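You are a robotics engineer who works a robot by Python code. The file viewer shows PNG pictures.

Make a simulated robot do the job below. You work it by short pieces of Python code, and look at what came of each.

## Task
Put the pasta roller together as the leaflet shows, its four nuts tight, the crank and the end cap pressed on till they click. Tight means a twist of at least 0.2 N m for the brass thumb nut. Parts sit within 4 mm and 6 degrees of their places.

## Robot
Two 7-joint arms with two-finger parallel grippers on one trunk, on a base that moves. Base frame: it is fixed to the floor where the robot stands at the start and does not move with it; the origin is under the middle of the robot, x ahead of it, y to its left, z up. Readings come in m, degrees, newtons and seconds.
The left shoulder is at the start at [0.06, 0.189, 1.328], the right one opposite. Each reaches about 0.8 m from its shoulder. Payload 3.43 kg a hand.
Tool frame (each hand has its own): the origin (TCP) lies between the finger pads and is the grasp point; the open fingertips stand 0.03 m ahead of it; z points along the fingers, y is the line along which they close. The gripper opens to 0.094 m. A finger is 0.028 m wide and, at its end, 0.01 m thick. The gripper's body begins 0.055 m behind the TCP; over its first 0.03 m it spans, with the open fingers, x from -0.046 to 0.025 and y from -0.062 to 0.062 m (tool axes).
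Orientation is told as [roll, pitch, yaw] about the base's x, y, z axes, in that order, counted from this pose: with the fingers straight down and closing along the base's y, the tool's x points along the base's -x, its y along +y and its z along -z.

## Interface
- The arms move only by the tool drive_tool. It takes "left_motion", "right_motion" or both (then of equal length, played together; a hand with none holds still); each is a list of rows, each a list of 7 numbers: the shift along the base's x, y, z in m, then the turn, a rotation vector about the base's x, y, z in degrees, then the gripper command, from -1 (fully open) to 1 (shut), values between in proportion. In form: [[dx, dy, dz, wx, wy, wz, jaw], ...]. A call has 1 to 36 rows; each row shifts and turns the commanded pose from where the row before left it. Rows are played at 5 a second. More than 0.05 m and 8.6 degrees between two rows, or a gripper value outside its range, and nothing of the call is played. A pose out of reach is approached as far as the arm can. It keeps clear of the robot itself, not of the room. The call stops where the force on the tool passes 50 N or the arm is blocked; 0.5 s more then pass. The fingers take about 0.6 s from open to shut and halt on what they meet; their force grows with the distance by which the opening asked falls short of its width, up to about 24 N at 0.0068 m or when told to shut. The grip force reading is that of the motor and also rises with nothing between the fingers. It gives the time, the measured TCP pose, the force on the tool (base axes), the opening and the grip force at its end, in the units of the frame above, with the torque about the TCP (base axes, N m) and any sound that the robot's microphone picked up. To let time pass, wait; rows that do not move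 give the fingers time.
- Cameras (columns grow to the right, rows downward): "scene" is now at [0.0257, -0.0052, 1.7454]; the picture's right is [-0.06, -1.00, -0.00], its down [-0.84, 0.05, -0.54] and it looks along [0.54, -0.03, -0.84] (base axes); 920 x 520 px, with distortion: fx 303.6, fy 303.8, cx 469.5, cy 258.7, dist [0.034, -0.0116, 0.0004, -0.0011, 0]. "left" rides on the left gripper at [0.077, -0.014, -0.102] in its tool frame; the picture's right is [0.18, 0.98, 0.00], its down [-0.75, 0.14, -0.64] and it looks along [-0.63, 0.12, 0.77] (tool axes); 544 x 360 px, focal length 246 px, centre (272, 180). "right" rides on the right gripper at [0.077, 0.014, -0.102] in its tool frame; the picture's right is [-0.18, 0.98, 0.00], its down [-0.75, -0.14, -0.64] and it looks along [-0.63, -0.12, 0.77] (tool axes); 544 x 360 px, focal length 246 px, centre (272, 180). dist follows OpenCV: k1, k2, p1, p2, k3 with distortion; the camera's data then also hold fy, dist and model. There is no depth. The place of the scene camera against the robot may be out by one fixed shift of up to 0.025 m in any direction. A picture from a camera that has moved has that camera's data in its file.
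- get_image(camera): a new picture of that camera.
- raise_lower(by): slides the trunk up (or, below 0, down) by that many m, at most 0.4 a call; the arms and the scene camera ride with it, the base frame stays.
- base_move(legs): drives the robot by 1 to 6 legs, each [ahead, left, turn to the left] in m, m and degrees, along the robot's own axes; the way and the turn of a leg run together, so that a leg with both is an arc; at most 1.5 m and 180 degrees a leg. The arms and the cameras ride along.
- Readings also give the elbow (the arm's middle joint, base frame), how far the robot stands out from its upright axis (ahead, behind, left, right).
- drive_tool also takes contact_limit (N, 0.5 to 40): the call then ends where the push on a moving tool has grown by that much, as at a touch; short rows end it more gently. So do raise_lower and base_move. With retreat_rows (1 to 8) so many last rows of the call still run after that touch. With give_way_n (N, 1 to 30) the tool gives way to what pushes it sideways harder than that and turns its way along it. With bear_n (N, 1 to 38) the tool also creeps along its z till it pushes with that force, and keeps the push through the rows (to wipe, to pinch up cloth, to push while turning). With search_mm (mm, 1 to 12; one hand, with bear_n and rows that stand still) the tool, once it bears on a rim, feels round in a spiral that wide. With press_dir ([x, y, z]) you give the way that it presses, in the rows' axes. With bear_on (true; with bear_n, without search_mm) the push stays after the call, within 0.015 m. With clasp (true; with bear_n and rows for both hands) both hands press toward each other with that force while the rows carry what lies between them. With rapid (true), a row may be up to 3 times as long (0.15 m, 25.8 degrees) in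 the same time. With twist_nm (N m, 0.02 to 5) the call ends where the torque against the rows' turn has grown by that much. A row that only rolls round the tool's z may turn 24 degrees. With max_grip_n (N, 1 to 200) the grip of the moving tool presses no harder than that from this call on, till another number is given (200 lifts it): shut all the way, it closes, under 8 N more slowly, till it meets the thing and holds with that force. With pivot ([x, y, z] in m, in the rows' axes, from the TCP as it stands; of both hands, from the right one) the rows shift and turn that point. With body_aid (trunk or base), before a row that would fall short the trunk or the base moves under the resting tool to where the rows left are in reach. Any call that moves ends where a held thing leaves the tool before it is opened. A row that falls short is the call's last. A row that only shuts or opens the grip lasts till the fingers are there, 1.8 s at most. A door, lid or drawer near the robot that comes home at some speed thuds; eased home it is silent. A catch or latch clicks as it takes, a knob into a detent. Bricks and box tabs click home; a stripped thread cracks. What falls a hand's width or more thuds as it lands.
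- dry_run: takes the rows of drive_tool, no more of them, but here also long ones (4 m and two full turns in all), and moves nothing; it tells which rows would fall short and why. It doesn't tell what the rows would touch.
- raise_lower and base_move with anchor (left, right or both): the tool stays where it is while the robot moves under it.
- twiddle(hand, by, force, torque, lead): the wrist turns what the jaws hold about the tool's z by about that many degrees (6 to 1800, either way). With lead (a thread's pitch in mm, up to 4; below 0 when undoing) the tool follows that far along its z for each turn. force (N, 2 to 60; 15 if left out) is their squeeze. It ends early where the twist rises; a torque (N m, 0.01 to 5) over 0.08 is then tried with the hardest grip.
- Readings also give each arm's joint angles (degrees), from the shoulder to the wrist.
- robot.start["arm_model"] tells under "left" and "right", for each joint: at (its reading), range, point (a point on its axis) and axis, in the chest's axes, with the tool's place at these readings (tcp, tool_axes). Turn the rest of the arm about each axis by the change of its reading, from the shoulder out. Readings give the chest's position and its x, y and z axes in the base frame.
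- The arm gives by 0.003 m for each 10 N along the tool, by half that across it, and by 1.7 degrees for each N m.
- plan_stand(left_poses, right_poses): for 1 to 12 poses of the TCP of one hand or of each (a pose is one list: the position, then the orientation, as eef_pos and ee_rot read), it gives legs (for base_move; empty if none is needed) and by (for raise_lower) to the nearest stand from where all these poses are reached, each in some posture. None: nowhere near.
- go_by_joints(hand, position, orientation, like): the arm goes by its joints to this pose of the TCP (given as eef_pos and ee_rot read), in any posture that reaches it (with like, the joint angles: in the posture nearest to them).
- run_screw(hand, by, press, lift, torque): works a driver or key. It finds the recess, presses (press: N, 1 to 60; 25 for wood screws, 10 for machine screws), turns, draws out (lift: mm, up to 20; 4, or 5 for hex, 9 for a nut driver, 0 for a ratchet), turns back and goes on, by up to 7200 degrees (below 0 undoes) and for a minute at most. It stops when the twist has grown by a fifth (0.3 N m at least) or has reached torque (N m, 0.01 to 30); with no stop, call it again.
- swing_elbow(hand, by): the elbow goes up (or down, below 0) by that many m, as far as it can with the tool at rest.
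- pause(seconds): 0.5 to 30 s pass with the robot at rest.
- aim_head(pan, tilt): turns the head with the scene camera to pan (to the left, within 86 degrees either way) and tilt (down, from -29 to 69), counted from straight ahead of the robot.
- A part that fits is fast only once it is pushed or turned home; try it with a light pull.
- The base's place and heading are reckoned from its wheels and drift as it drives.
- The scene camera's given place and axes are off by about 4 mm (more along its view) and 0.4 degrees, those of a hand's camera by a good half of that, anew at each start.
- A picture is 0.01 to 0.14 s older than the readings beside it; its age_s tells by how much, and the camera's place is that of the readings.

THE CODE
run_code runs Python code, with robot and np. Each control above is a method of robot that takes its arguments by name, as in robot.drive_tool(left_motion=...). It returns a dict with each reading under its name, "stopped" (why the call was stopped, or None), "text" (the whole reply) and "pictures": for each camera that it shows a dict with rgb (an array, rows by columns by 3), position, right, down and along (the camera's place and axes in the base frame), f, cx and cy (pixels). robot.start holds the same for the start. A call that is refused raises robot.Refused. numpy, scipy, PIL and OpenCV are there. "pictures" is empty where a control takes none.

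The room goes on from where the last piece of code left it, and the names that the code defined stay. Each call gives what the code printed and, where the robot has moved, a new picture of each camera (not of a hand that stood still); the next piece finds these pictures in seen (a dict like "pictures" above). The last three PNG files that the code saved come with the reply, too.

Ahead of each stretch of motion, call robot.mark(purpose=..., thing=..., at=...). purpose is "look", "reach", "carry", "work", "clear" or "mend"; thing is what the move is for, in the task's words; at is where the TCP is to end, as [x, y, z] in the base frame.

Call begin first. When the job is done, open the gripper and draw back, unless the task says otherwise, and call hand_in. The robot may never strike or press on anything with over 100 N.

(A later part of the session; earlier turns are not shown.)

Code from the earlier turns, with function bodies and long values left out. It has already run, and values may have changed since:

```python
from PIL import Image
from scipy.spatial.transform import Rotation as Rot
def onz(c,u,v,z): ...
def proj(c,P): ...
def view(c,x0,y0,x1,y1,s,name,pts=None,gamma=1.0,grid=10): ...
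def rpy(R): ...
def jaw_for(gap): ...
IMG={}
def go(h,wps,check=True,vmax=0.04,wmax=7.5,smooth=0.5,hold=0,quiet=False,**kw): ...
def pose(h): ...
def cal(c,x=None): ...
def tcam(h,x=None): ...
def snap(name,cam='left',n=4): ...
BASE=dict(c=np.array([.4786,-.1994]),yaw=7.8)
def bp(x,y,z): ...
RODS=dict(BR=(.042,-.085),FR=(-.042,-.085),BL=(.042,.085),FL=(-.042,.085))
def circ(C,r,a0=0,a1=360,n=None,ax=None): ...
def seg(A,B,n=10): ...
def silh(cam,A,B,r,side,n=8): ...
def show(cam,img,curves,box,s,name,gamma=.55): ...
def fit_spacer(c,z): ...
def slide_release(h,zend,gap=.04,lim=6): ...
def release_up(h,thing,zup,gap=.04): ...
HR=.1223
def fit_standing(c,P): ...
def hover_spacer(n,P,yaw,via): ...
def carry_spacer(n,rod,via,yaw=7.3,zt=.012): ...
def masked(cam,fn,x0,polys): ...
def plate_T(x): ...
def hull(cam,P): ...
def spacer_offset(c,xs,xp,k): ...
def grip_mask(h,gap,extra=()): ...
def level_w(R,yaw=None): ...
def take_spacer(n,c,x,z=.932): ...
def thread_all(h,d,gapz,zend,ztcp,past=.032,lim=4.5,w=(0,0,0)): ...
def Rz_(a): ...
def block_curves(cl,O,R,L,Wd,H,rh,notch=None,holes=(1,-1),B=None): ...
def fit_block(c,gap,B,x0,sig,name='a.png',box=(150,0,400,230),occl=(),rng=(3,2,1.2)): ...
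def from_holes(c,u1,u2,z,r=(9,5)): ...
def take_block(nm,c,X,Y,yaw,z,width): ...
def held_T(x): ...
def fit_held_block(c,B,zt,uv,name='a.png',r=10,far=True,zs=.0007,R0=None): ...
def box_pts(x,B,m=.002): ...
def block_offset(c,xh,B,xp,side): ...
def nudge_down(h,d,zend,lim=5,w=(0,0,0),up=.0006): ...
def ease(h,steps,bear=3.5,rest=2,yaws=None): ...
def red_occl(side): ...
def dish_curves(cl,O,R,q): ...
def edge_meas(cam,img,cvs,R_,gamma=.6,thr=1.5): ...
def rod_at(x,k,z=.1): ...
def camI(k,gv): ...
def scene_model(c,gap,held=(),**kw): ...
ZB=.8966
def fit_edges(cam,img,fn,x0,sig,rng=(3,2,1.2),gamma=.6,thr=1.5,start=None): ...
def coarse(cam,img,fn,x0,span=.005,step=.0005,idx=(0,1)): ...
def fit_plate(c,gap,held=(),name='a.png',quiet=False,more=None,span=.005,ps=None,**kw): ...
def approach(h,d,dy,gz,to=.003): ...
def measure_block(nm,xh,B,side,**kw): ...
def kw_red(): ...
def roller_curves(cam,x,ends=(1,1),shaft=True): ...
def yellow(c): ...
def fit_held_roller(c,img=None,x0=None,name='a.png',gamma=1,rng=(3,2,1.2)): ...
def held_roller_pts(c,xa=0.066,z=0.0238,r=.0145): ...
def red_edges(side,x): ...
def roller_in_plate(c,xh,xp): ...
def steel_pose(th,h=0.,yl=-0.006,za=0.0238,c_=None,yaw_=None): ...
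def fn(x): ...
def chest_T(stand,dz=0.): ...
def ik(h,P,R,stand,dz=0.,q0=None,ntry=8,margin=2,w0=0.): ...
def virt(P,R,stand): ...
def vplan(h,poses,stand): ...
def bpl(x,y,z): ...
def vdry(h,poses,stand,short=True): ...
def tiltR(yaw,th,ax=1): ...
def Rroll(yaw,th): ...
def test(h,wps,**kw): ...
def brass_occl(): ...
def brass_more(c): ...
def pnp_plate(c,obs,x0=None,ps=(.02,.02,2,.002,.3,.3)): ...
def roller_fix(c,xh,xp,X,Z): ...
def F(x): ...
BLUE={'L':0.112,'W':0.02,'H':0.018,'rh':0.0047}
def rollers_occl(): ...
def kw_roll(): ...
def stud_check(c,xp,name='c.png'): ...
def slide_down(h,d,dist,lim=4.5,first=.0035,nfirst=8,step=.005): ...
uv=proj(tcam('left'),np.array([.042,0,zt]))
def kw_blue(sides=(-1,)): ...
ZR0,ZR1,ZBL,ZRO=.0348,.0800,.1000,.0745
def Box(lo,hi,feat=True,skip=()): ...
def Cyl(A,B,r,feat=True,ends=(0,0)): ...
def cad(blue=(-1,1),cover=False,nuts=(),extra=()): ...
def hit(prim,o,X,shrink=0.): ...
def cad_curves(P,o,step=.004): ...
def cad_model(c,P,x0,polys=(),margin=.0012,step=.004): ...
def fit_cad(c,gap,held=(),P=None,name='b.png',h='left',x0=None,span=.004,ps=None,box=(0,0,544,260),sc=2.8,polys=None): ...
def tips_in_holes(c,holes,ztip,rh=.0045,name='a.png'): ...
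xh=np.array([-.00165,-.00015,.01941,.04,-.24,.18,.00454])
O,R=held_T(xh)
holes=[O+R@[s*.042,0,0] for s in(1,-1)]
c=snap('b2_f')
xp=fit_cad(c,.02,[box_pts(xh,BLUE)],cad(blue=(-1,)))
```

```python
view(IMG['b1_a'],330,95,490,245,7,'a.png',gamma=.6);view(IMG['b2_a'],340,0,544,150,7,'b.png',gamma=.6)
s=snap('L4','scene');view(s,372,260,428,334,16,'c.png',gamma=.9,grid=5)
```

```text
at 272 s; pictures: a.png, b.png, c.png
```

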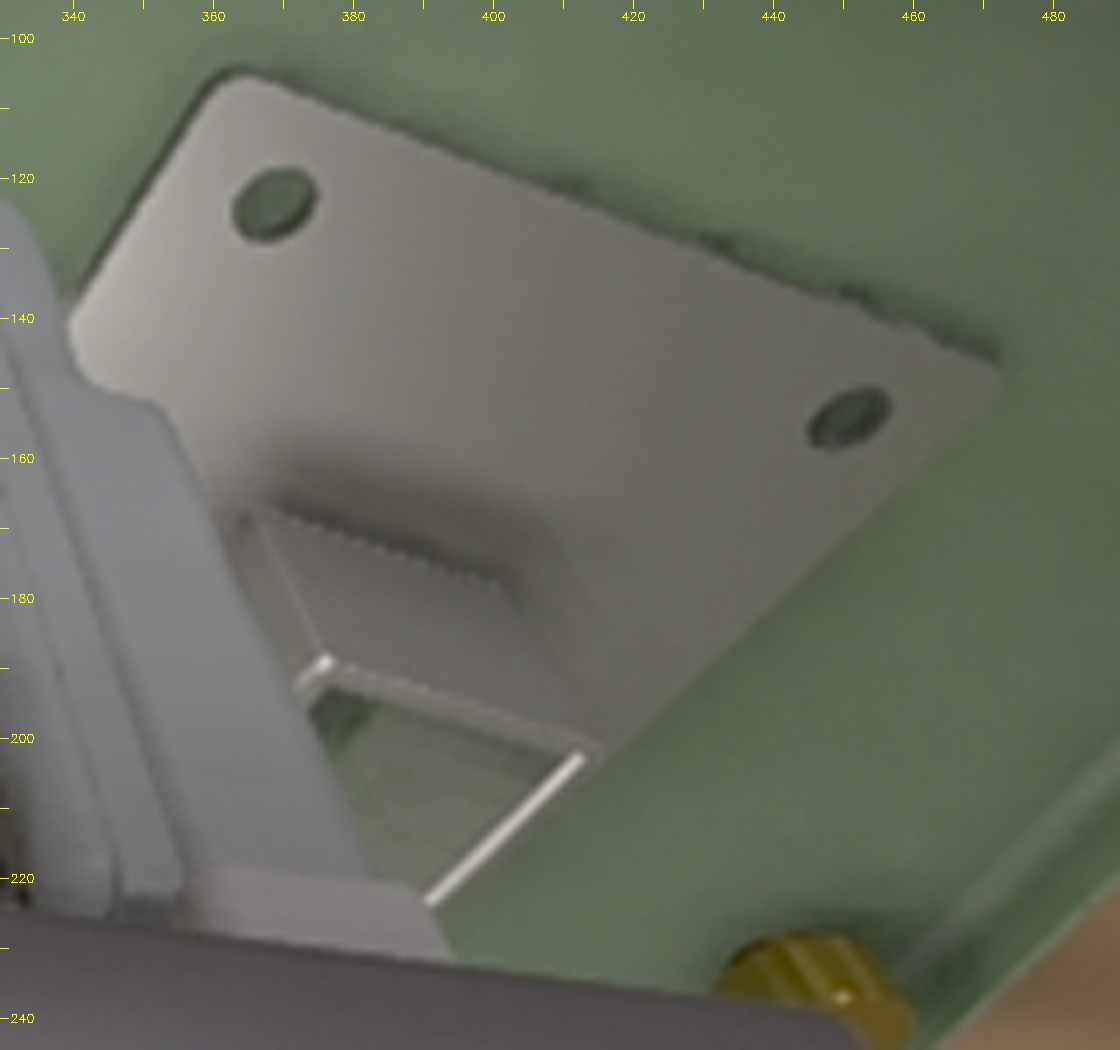

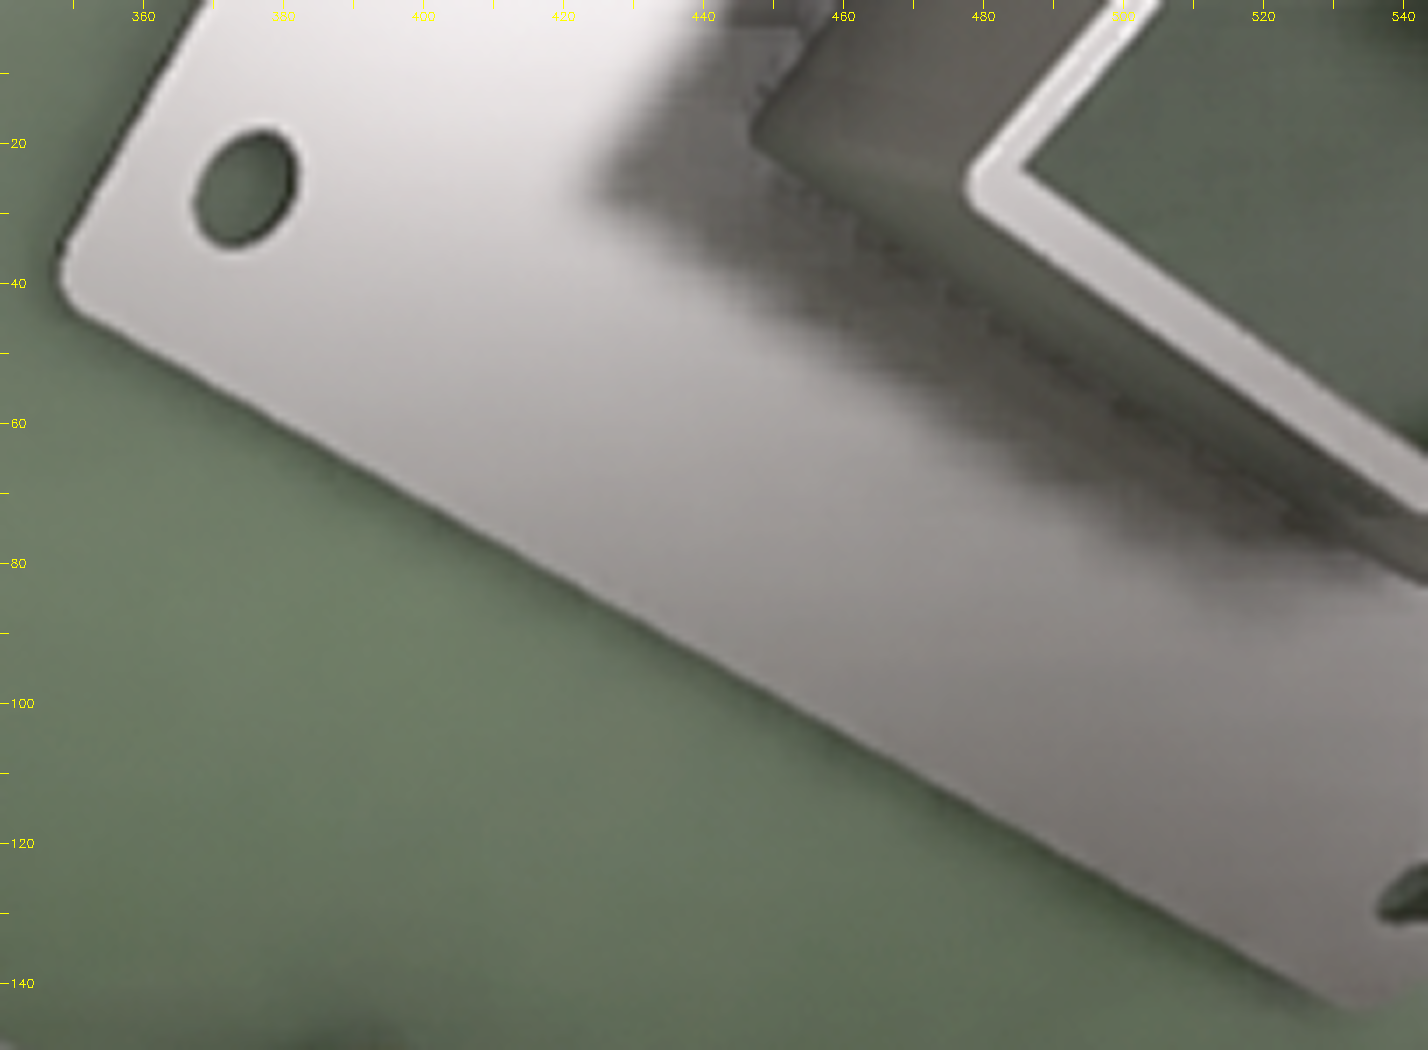

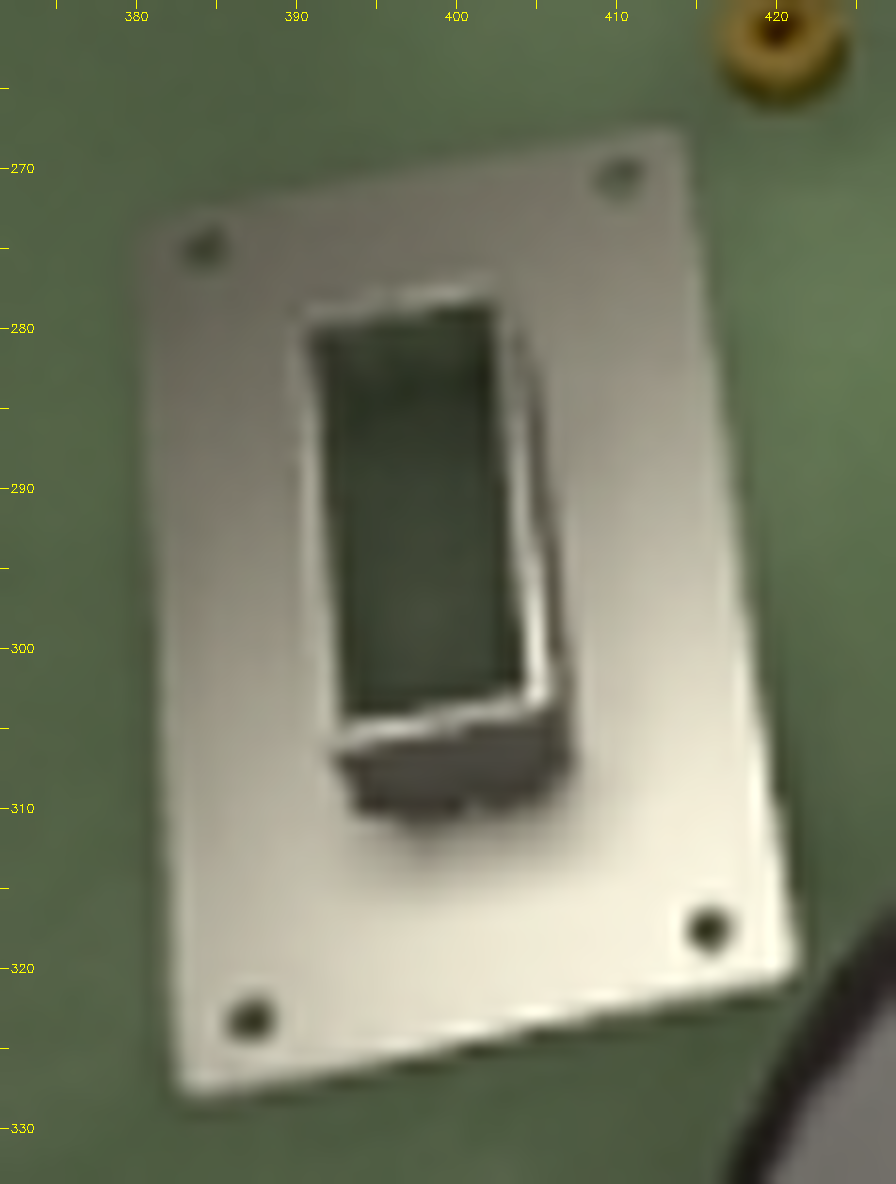

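```python
c1=cal(IMG['b1_a']);c2=cal(IMG['b2_a']);zc=.8885
Hs=[onz(c1,368.7,123.7,zc),onz(c1,450.8,154.3,zc),onz(c2,374.7,26.6,zc),onz(c2,543,126.5,zc)]
for h_ in Hs: print(h_)
Cc=(Hs[0]+Hs[2])/2;yc=np.degrees(np.arctan2(*(Hs[2]-Hs[0])[1::-1])-np.arctan2(.084,.17));print(Cc,yc,np.linalg.norm(Hs[2]-Hs[0]),np.hypot(.084,.17))
loc=lambda P:(Rz_(yc).T@(P-Cc)*1e3).round(1)
print('corners',loc(onz(c1,362.5,103.5,zc)),loc(onz(c1,473.5,146.5,zc)),loc(onz(c2,345.5,40.5,zc)),loc(onz(c2,536,145,zc)))
print('hopper base',loc(onz(c1,365.5,166,zc)),loc(onz(c1,402.5,178,zc)),loc(onz(c2,446,19,zc)))
for hh in(.02,.025,.03):
    print(hh,'hopper top',loc(onz(c1,376,188.3,zc+hh)),loc(onz(c1,415,200.5,zc+hh)),loc(onz(c2,475.8,27,zc+hh)),loc(onz(c2,485.5,23,zc+hh)))
print('hole r',np.linalg.norm(onz(c2,367,29,zc)-onz(c2,382,24,zc))/2)
```

```text
[0.5335 0.2729 0.8885]
[0.5398 0.3569 0.8885]
[0.7109 0.3469 0.8885]
[0.5408 0.3598 0.8885]
[0.6222 0.3099 0.8885] -3.656697913964108 0.1922453742579595 0.18962067397834026
corners [-98.8 -56.6   0. ] [-98.   53.6   0. ] [98.7 56.5  0. ] [-97.3  58.2   0. ]
hopper base [-49.3 -21.1   0. ] [-49.   19.8   0. ] [48.1 21.6  0. ]
0.02 hopper top [-42.7 -12.9  20. ] [-41.9  29.2  20. ] [41.4 20.3 20. ] [38.1 16.8 20. ]
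0.025 hopper top [-45.9 -17.1  25. ] [-45.2  23.6  25. ] [44.9 21.  25. ] [41.7 17.6 25. ]
0.03 hopper top [-49.2 -21.4  30. ] [-48.5  18.1  30. ] [48.4 21.8 30. ] [45.4 18.5 30. ]
hole r 0.004596102894758873
at 272 s; pictures: none, as the robot has not moved
```

```python
tc=tcam('left')
for off in(.016,.02,.024,.028):
    print(off,[proj(tc,np.array([.085-off+e_,s*.042,.038])).round(0) for s in(-1,1) for e_ in(0,.0046)])
```

```text
0.016 [array([204., -30.]), array([204., -44.]), array([387.,  13.]), array([392.,   1.])]
0.02 [array([204., -18.]), array([204., -32.]), array([383.,  23.]), array([388.,  12.])]
0.024 [array([204.,  -7.]), array([204., -20.]), array([379.,  33.]), array([384.,  22.])]
0.028 [array([203.,   4.]), array([204.,  -9.]), array([375.,  42.]), array([380.,  31.])]
at 272 s; pictures: none, as the robot has not moved
```

```python
release_up('left','blue cap',1.068,gap=.036)
c=snap('b2_g');xp=fit_cad(c,.0367,(),cad(),name='b.png')
Gc=Cc+Rz_(yc)@[-.032,0,0];j2=jaw_for(.064)
robot.mark(purpose='reach',thing='cover',at=[float(Gc[0]),float(Gc[1]),0.923])
W=[((0.50,0.03,1.07),(0,0,3),j2),((Gc[0]-.008,Gc[1]-.03,1.01),(0,0,yc),j2),((Gc[0],Gc[1],0.965),(0,0,yc),j2,.025)]
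r=go('left',W,vmax=.045)
c=snap('cv_a');Image.fromarray(c['rgb']).resize((1088,720),Image.BICUBIC).save('a.png');print(c['tcp'],rpy(c['R']))
```

```text
stop: None | t 273.9 | pos [0.4625, -0.1115, 1.0695] rot [0.1, 0.2, 7.1] F [-0.2, -0.1, 0.3] T [-0.01, -0.02, -0.03] gap 0.0365 gf 0.0 q [14.1, 28.6, 32.7, 96.5, 0.5, 22.5, 63.7]
   > left joints allow a turn about the tool's z of: [230.0, -100.0]
plate [ 474.26 -194.09    6.95  897.27   -0.01   -0.25] 0.42 308 343
stop: None | t 277.6 | pos [0.5904, 0.3155, 0.9644] rot [0.0, 0.3, -3.5] F [0.4, 0.2, 0.0] T [-0.01, 0.03, 0.07] gap 0.0645 gf 0.0 q [90.8, 41.9, 40.8, 87.7, -0.5, 9.8, -22.6]
   > left joints allow a turn about the tool's z of: [150.0, -190.0]
[0.59   0.3144 0.9645] [-0.0261  0.0801 -3.37  ]
at 278 s; pictures: scene, left, b.png, a.png
```

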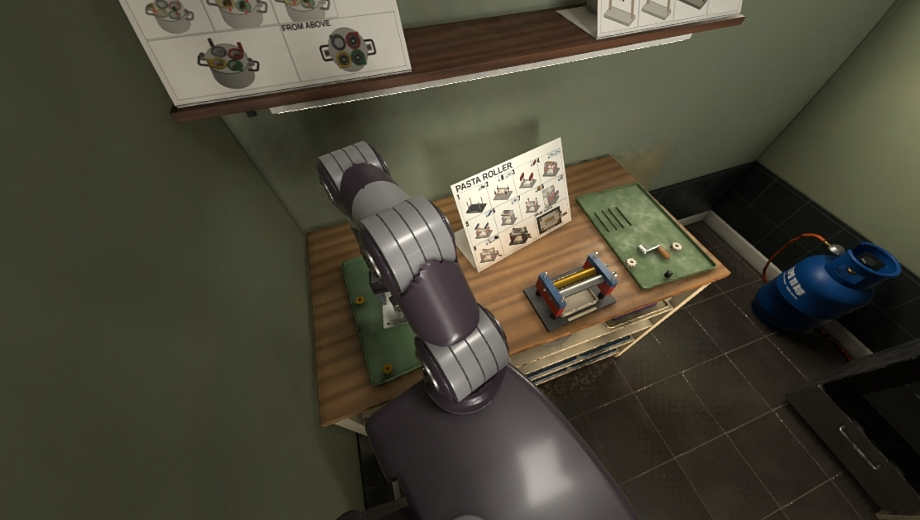

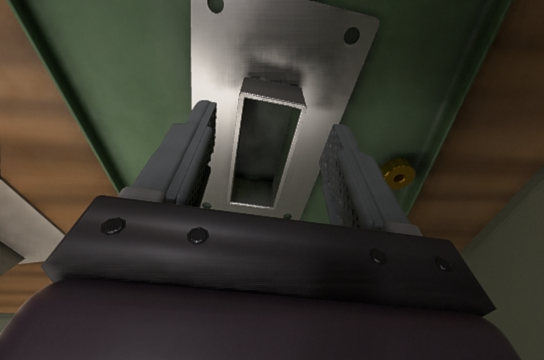

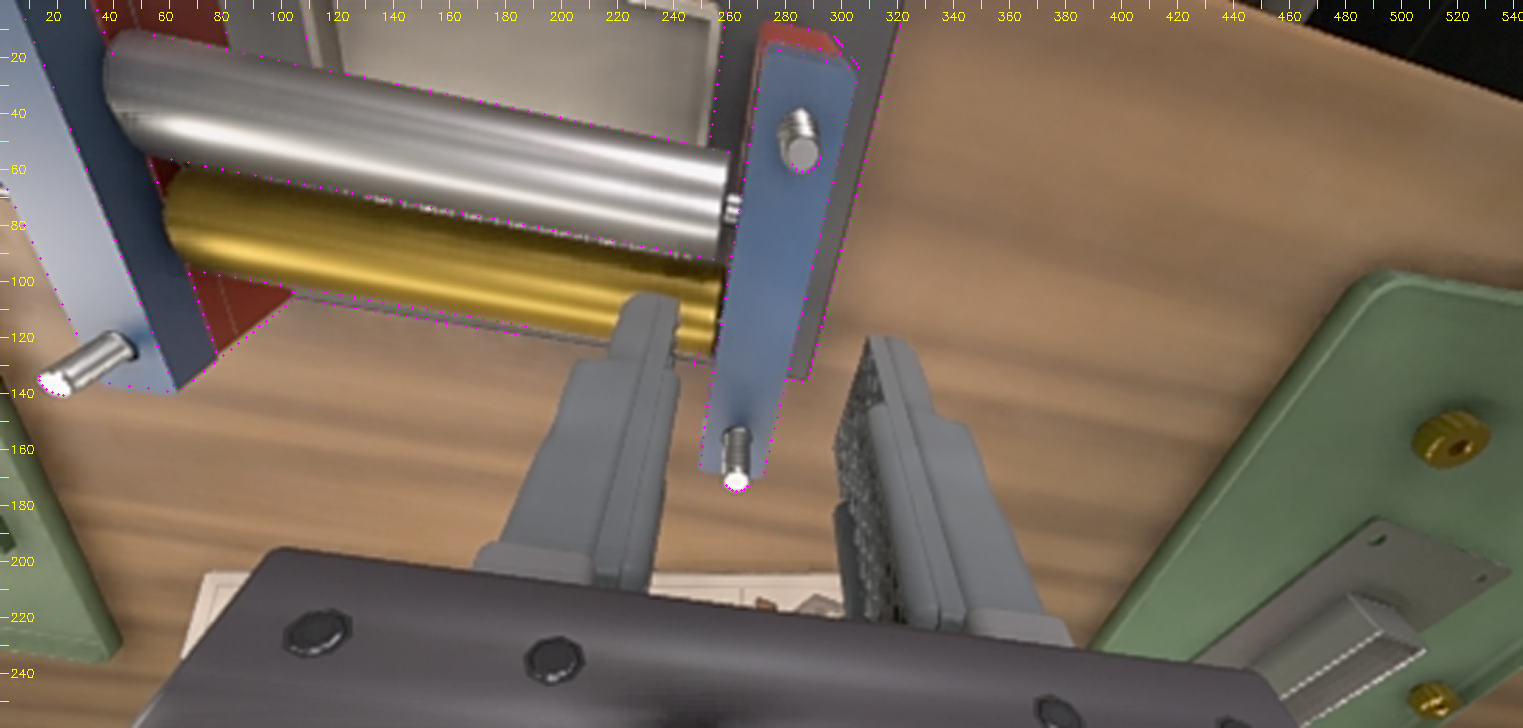

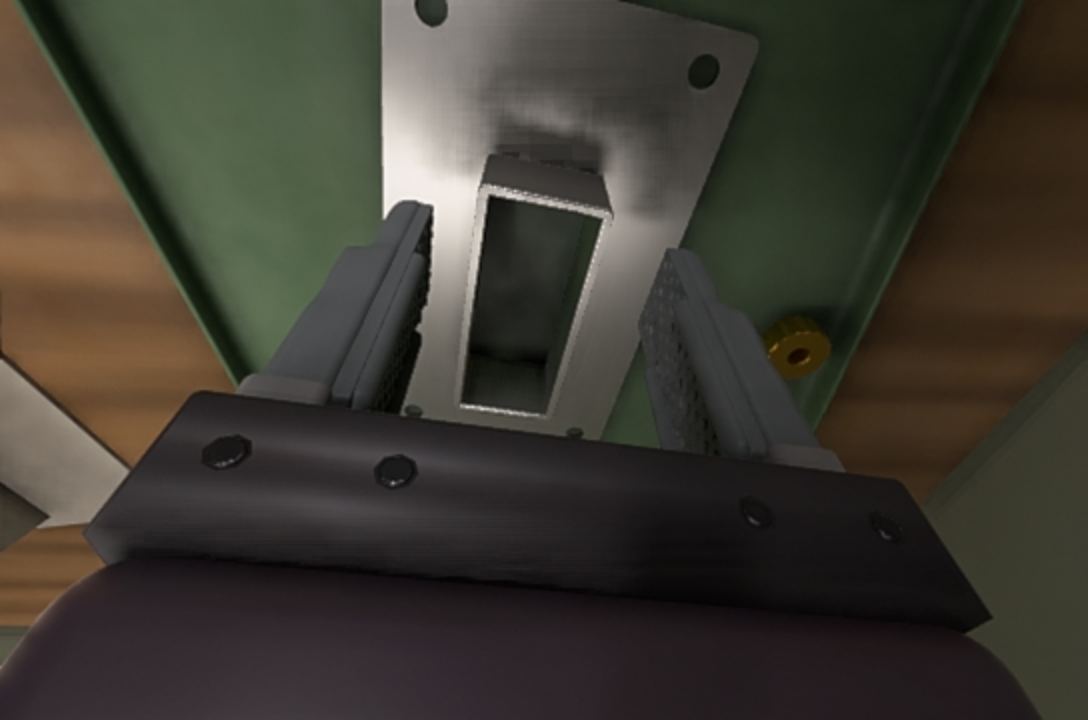

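```python
CV=dict(a=.098,b=.056,rh=.0046,ha=.048,hb=.021,hh=.03,t=.003)
def cover_curves(O,R,g,cl,far=True):
    W=lambda p:O+np.array(p,float)@R.T;a,b,rh,ha,hb,hh,t=g;cv=[]
    for s in(1,-1):
        cv.append(W(circ([-.085,s*.042,0],rh,0,340,18)))
        if far: cv.append(W(circ([.085,s*.042,0],rh,0,340,10)))
        cv.append(W(seg([-a+.006,s*b,0],[a-.006,s*b,0],44)))
        cv.append(W(seg([-ha+.005,s*(hb-t),hh],[ha-.005,s*(hb-t),hh],18)))
        cv.append(W(seg([s*(ha-t),-hb+.005,hh],[s*(ha-t),hb-.005,hh],8)))
    cv.append(W(seg([-a,-b+.006,0],[-a,b-.006,0],24)))
    return cv
g0=[CV[k] for k in('a','b','rh','ha','hb','hh','t')]
fn=lambda x:cover_curves(np.array([x[0],x[1],x[3]]),Rz_(x[2]),x[4:],None)
x0=np.array([Cc[0],Cc[1],yc,.8885,*g0])
F=masked(c,fn,x0,grip_mask('left',.0645))
xq=coarse(c,c['rgb'],F,x0,.003);print(xq[:4])
xc,rms,n,N=fit_edges(c,c['rgb'],F,xq,[.002,.002,1,.002,.001,.001,.0004,.001,.001,.002,1e-6],rng=(2.5,1.8,1.2));print((xc*1e3).round(2),rms,n,N)
show(c,c['rgb'],F(xc),(170,0,400,230),5.5,'a.png',gamma=.7)
```

```text
[ 0.6217  0.3109 -3.6567  0.8885]
[  621.02   310.22 -4161.13   889.38    97.11    56.16     4.69    48.07    21.06    29.09     3.  ] 0.15064922102923953 135 137
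at 278 s; pictures: a.png
```

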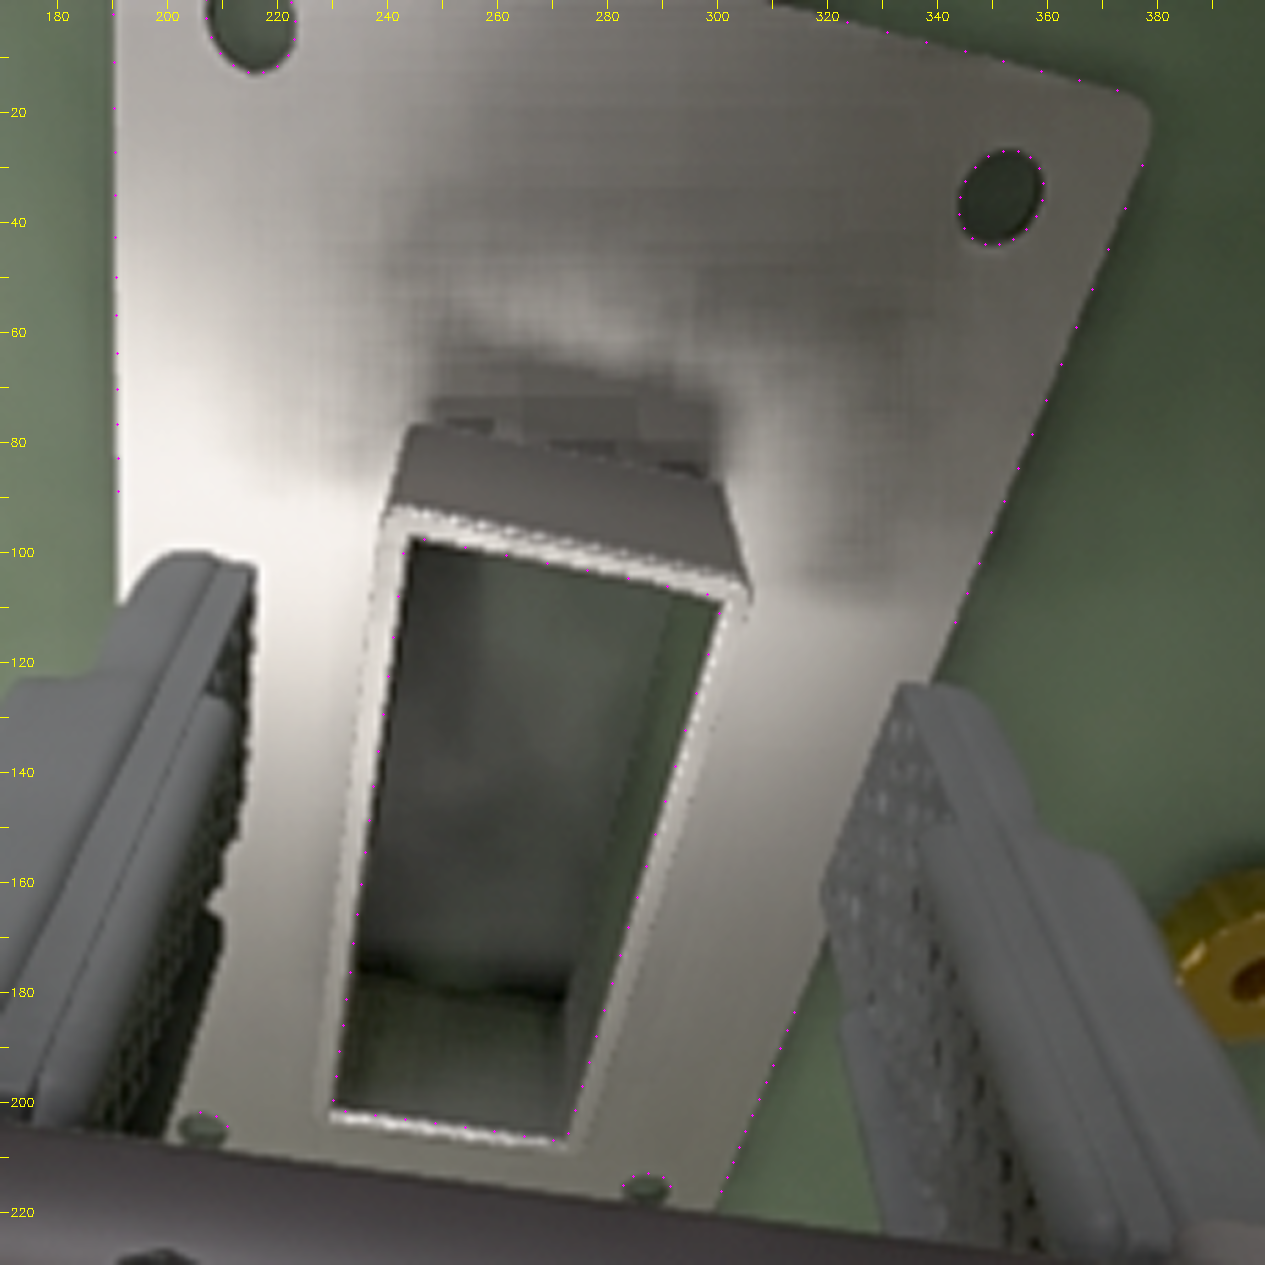

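```python
G=np.array([xc[0],xc[1],0])+Rz_(xc[2])@[-.032,0,0];gC=list(xc[4:])
c,zg=take_block('cv_b',c,G[0],G[1],xc[2],0.9248,0.042)
def cover_T(x): return np.array(x[:3]),Rot.from_euler('xyz',x[3:6],degrees=True).as_matrix()@np.diag([-1.,1,-1])
def fit_held_cover(c,x0,name='a.png',holes=True,ps=(.002,.001,.001,.4,.5,.5)):
    tc=tcam('left')
    def fn(x):
        cv=cover_curves(*cover_T(x),gC,None,far=False)
        return cv if holes else [q for i,q in enumerate(cv) if i not in(0,4)]
    F=masked(tc,fn,x0,grip_mask('left',.042))
    x,rms,n,N=fit_edges(tc,c['rgb'],F,x0,ps,rng=(3,2,1.2));print('held cover',(x*[1e3,1e3,1e3,1,1,1]).round(2),round(rms,2),n,N)
    if name: show(tc,c['rgb'],F(x),(150,0,430,230),5,name,gamma=.7)
    return x
Pc=(np.array([xc[0],xc[1],xc[3]])-c['tcp'])@c['R'];print(Pc)
xh=fit_held_cover(c,np.array([Pc[0],0,Pc[2],0,0,0]))
```

```text
stop: None | t 279.5 | pos [0.5905, 0.312, 0.9253] rot [-0.1, 0.1, -4.2] F [-0.5, -0.1, 0.5] T [-0.03, -0.04, -0.01] gap 0.0415 gf 24.3 q [90.5, 49.0, 41.4, 82.8, 0.8, 6.8, -24.4]
   > left joints allow a turn about the tool's z of: [150.0, -360.0]
[0.5898 0.3115 0.925 ] [-0.0218 -0.1518 -4.1628]
[-0.0312  0.001   0.0357]
held cover [-31.14  -0.05  35.86  -0.02  -0.09   0.14] 0.14 88 88
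at 280 s; pictures: scene, left, a.png
```

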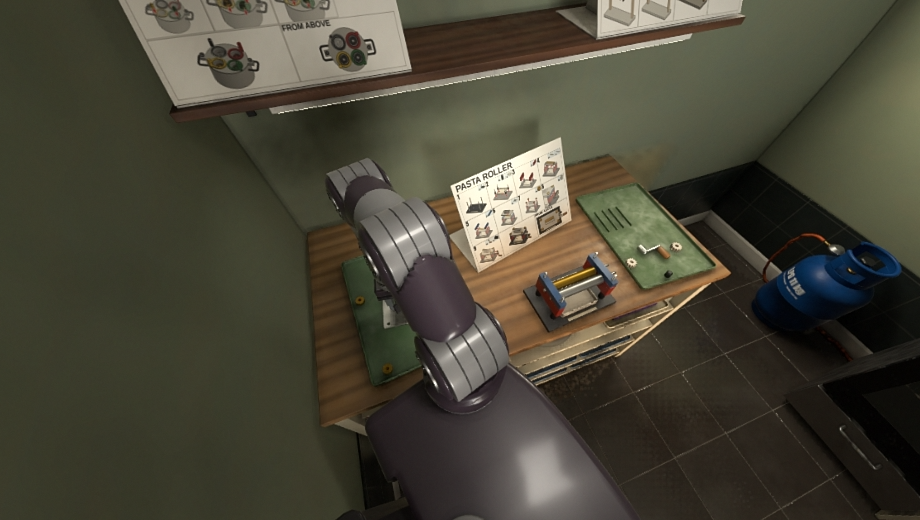

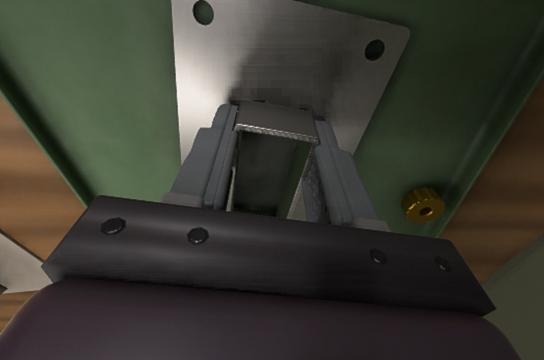

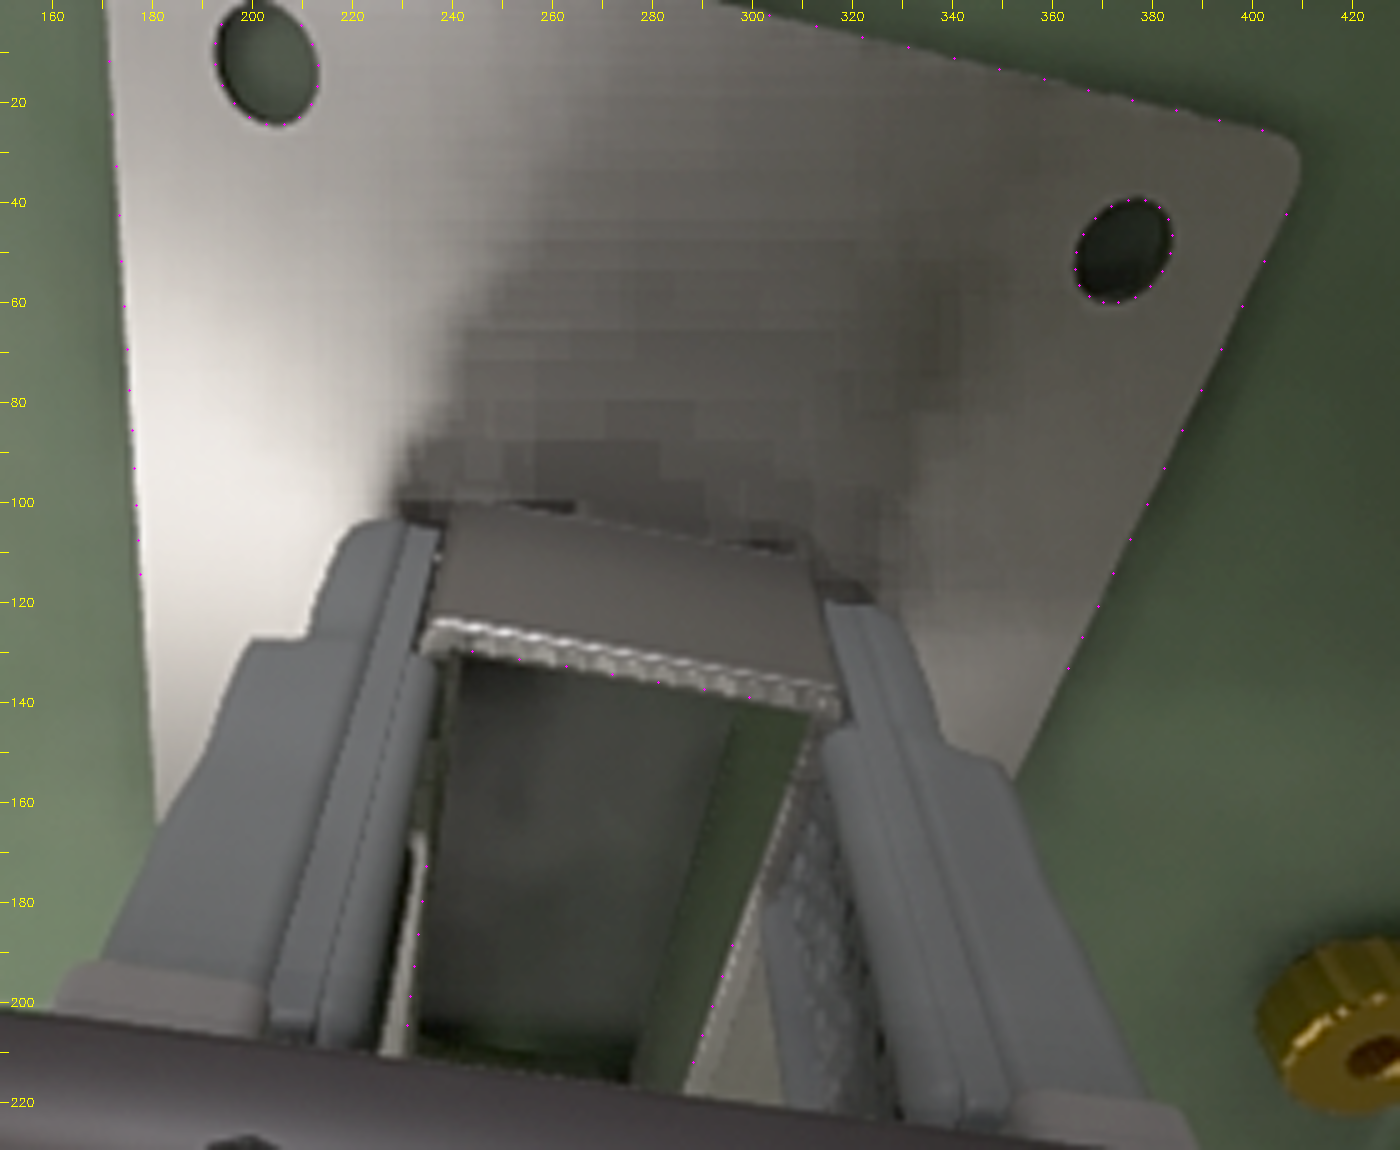

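```python
BASE['c']=np.array([.4746,-.1939]);BASE['yaw']=7.05
T=bp(0,-xh[0],1.066);yaw=BASE['yaw']-90
robot.mark(purpose='carry',thing='cover',at=[float(T[0]),float(T[1]),1.036])
p,R=pose('left')
W=[(p+[0,0,.035],None,None,.02),((0.56,0.24,1.04),(0,0,-18),None,.035),((0.51,0.05,1.085),(0,0,-55),None,.035),((T[0]+.002,T[1]+.012,1.082),(0,0,yaw),None,.035),(T,(0,0,yaw),None,.012)]
print(test('left',W))
r=go('left',W)
c=snap('cv_c');print(c['tcp'],rpy(c['R']))
xh=fit_held_cover(c,xh,name='a.png',holes=False)
Image.fromarray(c['rgb']).resize((1088,720),Image.BICUBIC).save('b.png')
```

```text
(20, 'every row is in reach')
stop: None | t 284.3 | pos [0.4714, -0.1639, 1.0655] rot [-0.2, 0.6, -83.1] F [0.1, 1.3, -2.3] T [0.07, 0.01, 0.0] gap 0.0415 gf 23.8 q [11.1, 36.1, 29.4, 84.7, 0.1, 30.2, -23.0]
   > left joints allow a turn about the tool's z of: [150.0, -190.0]
[ 0.4695 -0.1633  1.0658] [ -0.2144   0.4346 -82.8429]
held cover [-31.16   0.09  35.83   0.26   0.1    0.07] 0.15 55 55
at 284 s; pictures: scene, left, a.png, b.png
```

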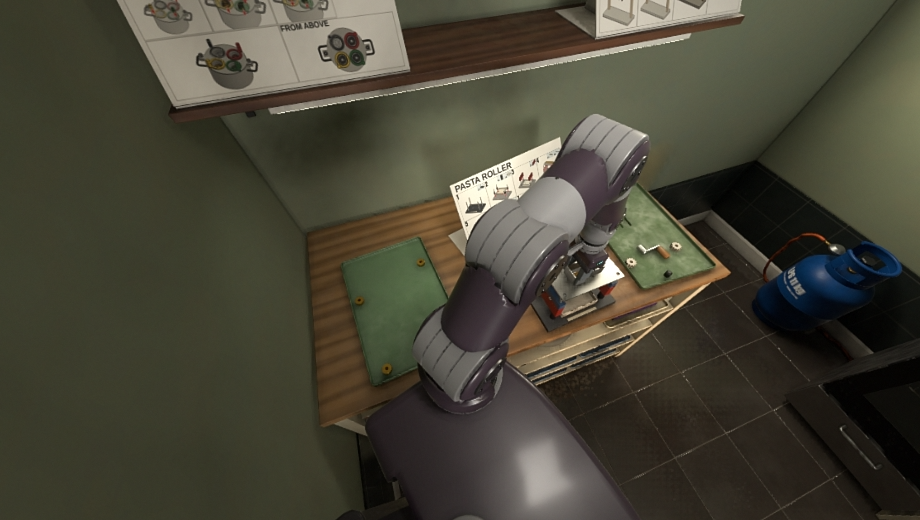

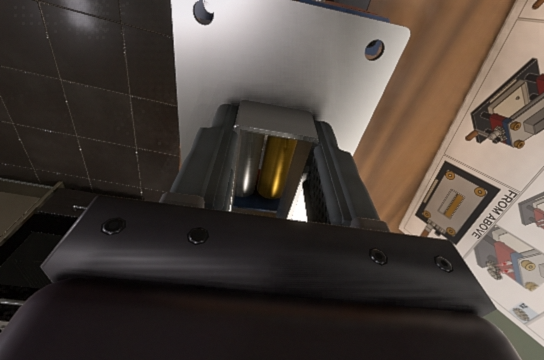

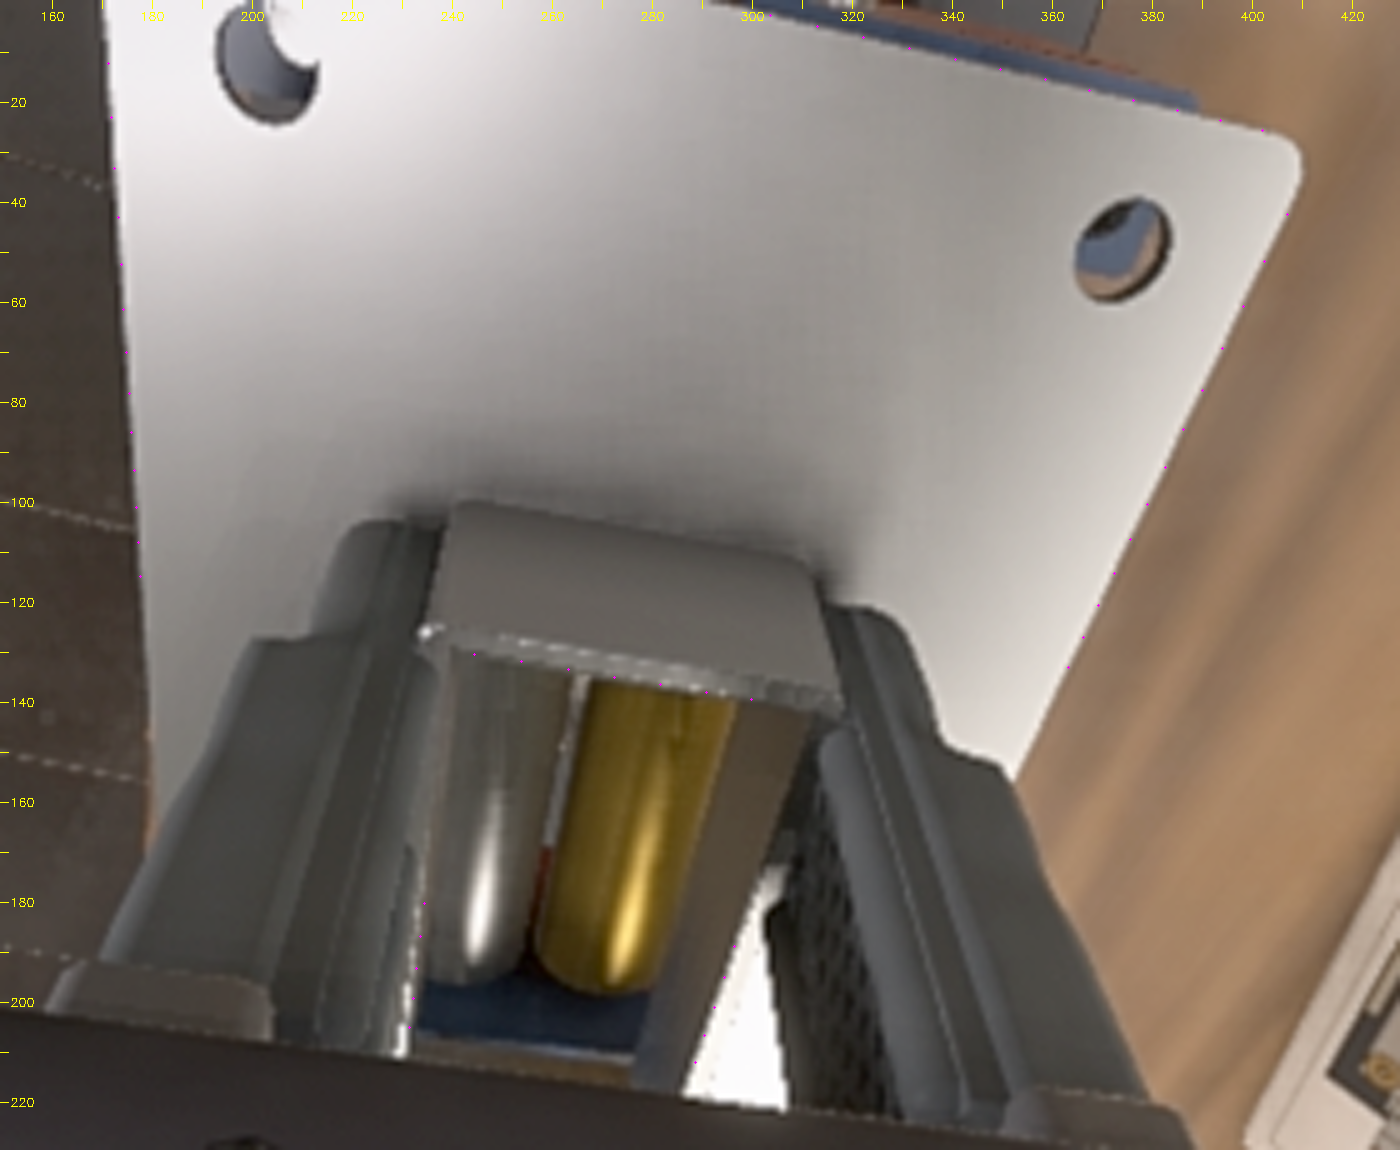

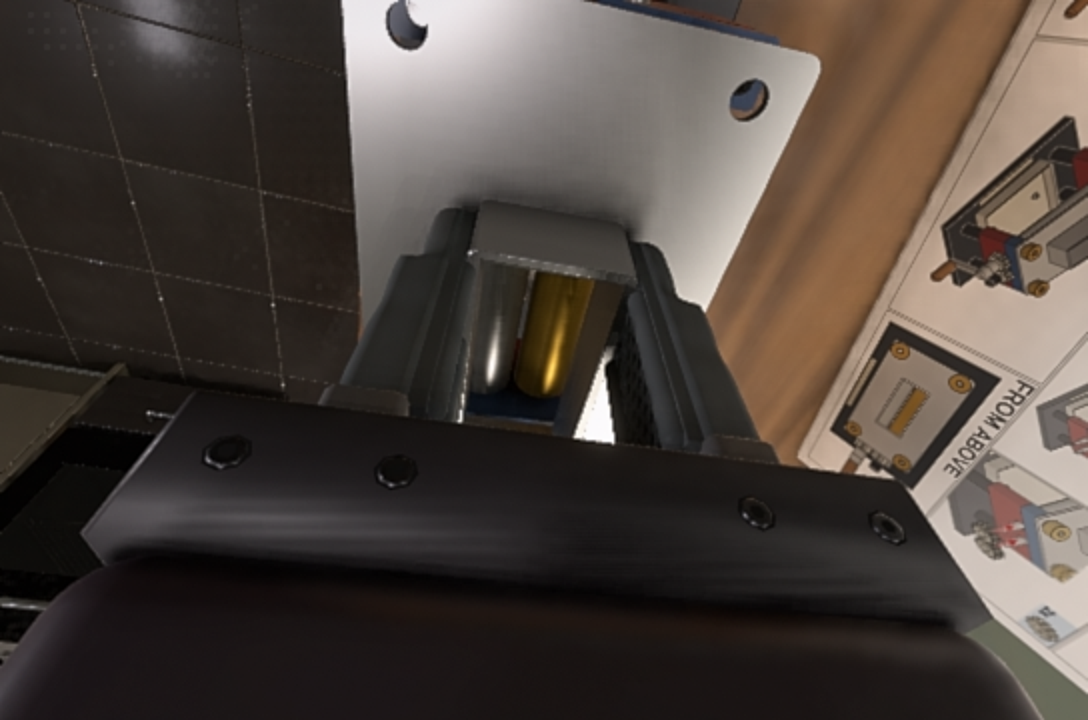

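```python
xh=np.array([-.03115,0.0,.03585,.1,0,.1])
def tips_view(c,xp,keys=('FL','BL'),name='a.png',s=22,hw=16):
    ims=[]
    for k in keys:
        T_=rod_at(xp,k,HR);u,v=proj(c,T_);v=max(v,hw)
        show(c,c['rgb'],[circ(T_,.003,0,345,24),circ(T_-[0,0,.001],.004,0,345,24)],(u-hw,v-hw,u+hw,v+hw),s,'/tmp/t.png',gamma=.8);ims.append(np.array(Image.open('/tmp/t.png'))[:(2*hw-1)*s,:(2*hw-1)*s])
    Image.fromarray(np.hstack(ims)).save(name)
def cover_offset(c,xh,xp,th=.004):
    O,R=cover_T(xh);out=[];H=[];T=[]
    for k in RODS:
        Ts=rod_at(xp,k,HR);cand=[c['tcp']+c['R']@(O+R@np.array([a*.085,b*.042,-th])) for a in(1,-1) for b in(1,-1)]
        h_=min(cand,key=lambda q:np.linalg.norm(q[:2]-Ts[:2]));H.append(h_);T.append(Ts);print(k,((Ts-h_)*1e3).round(2),end=' | ')
    H=np.array(H);T=np.array(T);h0=H[:,:2]-H[:,:2].mean(0);t0=T[:,:2]-T[:,:2].mean(0)
    dy=np.degrees(np.arctan2((h0[:,0]*t0[:,1]-h0[:,1]*t0[:,0]).sum(),(h0*t0).sum()));up=c['R']@R[:,2]
    print('\n mean',((T-H).mean(0)*1e3).round(2),'dyaw',round(dy,2),'lean',np.degrees(up[:2]).round(2));return (T-H).mean(0),dy,H.mean(0),up
x0=np.array([*BASE['c'],BASE['yaw'],ZB,0,0]);tips_view(c,x0);cover_offset(c,xh,x0)
O,R=plate_T(x0);W=lambda p:O+np.array(p,float)@R.T
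cv=[silh(c,W([a*.015,-.07,ZRO]),W([a*.015,.07,ZRO]),.0137,s,40) for a in(1,-1) for s in(1,-1)]+[W(seg([-.056,.095,z],[.056,.095,z],40)) for z in(ZBL,ZR1,ZR0)]+[W(seg([-.056,y,ZBL],[.056,y,ZBL],40)) for y in(-.075,-.095,.075)]+[W(seg([.056,.075,ZBL],[.056,.095,ZBL],10)),W(seg([.07445,.05,0],[.07445,.119,0],30))]
show(c,c['rgb'],cv,(180,0,410,230),6,'b.png',gamma=.6)
```

```text
BR [ 1.42  0.06 -5.91] | FR [ 1.41  0.08 -6.37] | BL [ 1.44  0.07 -7.2 ] | FL [ 1.43  0.09 -7.66] | 
 mean [ 1.43  0.08 -6.78] dyaw -0.01 lean [ 0.37 -0.39]
at 284 s; pictures: t.png, a.png, b.png
```

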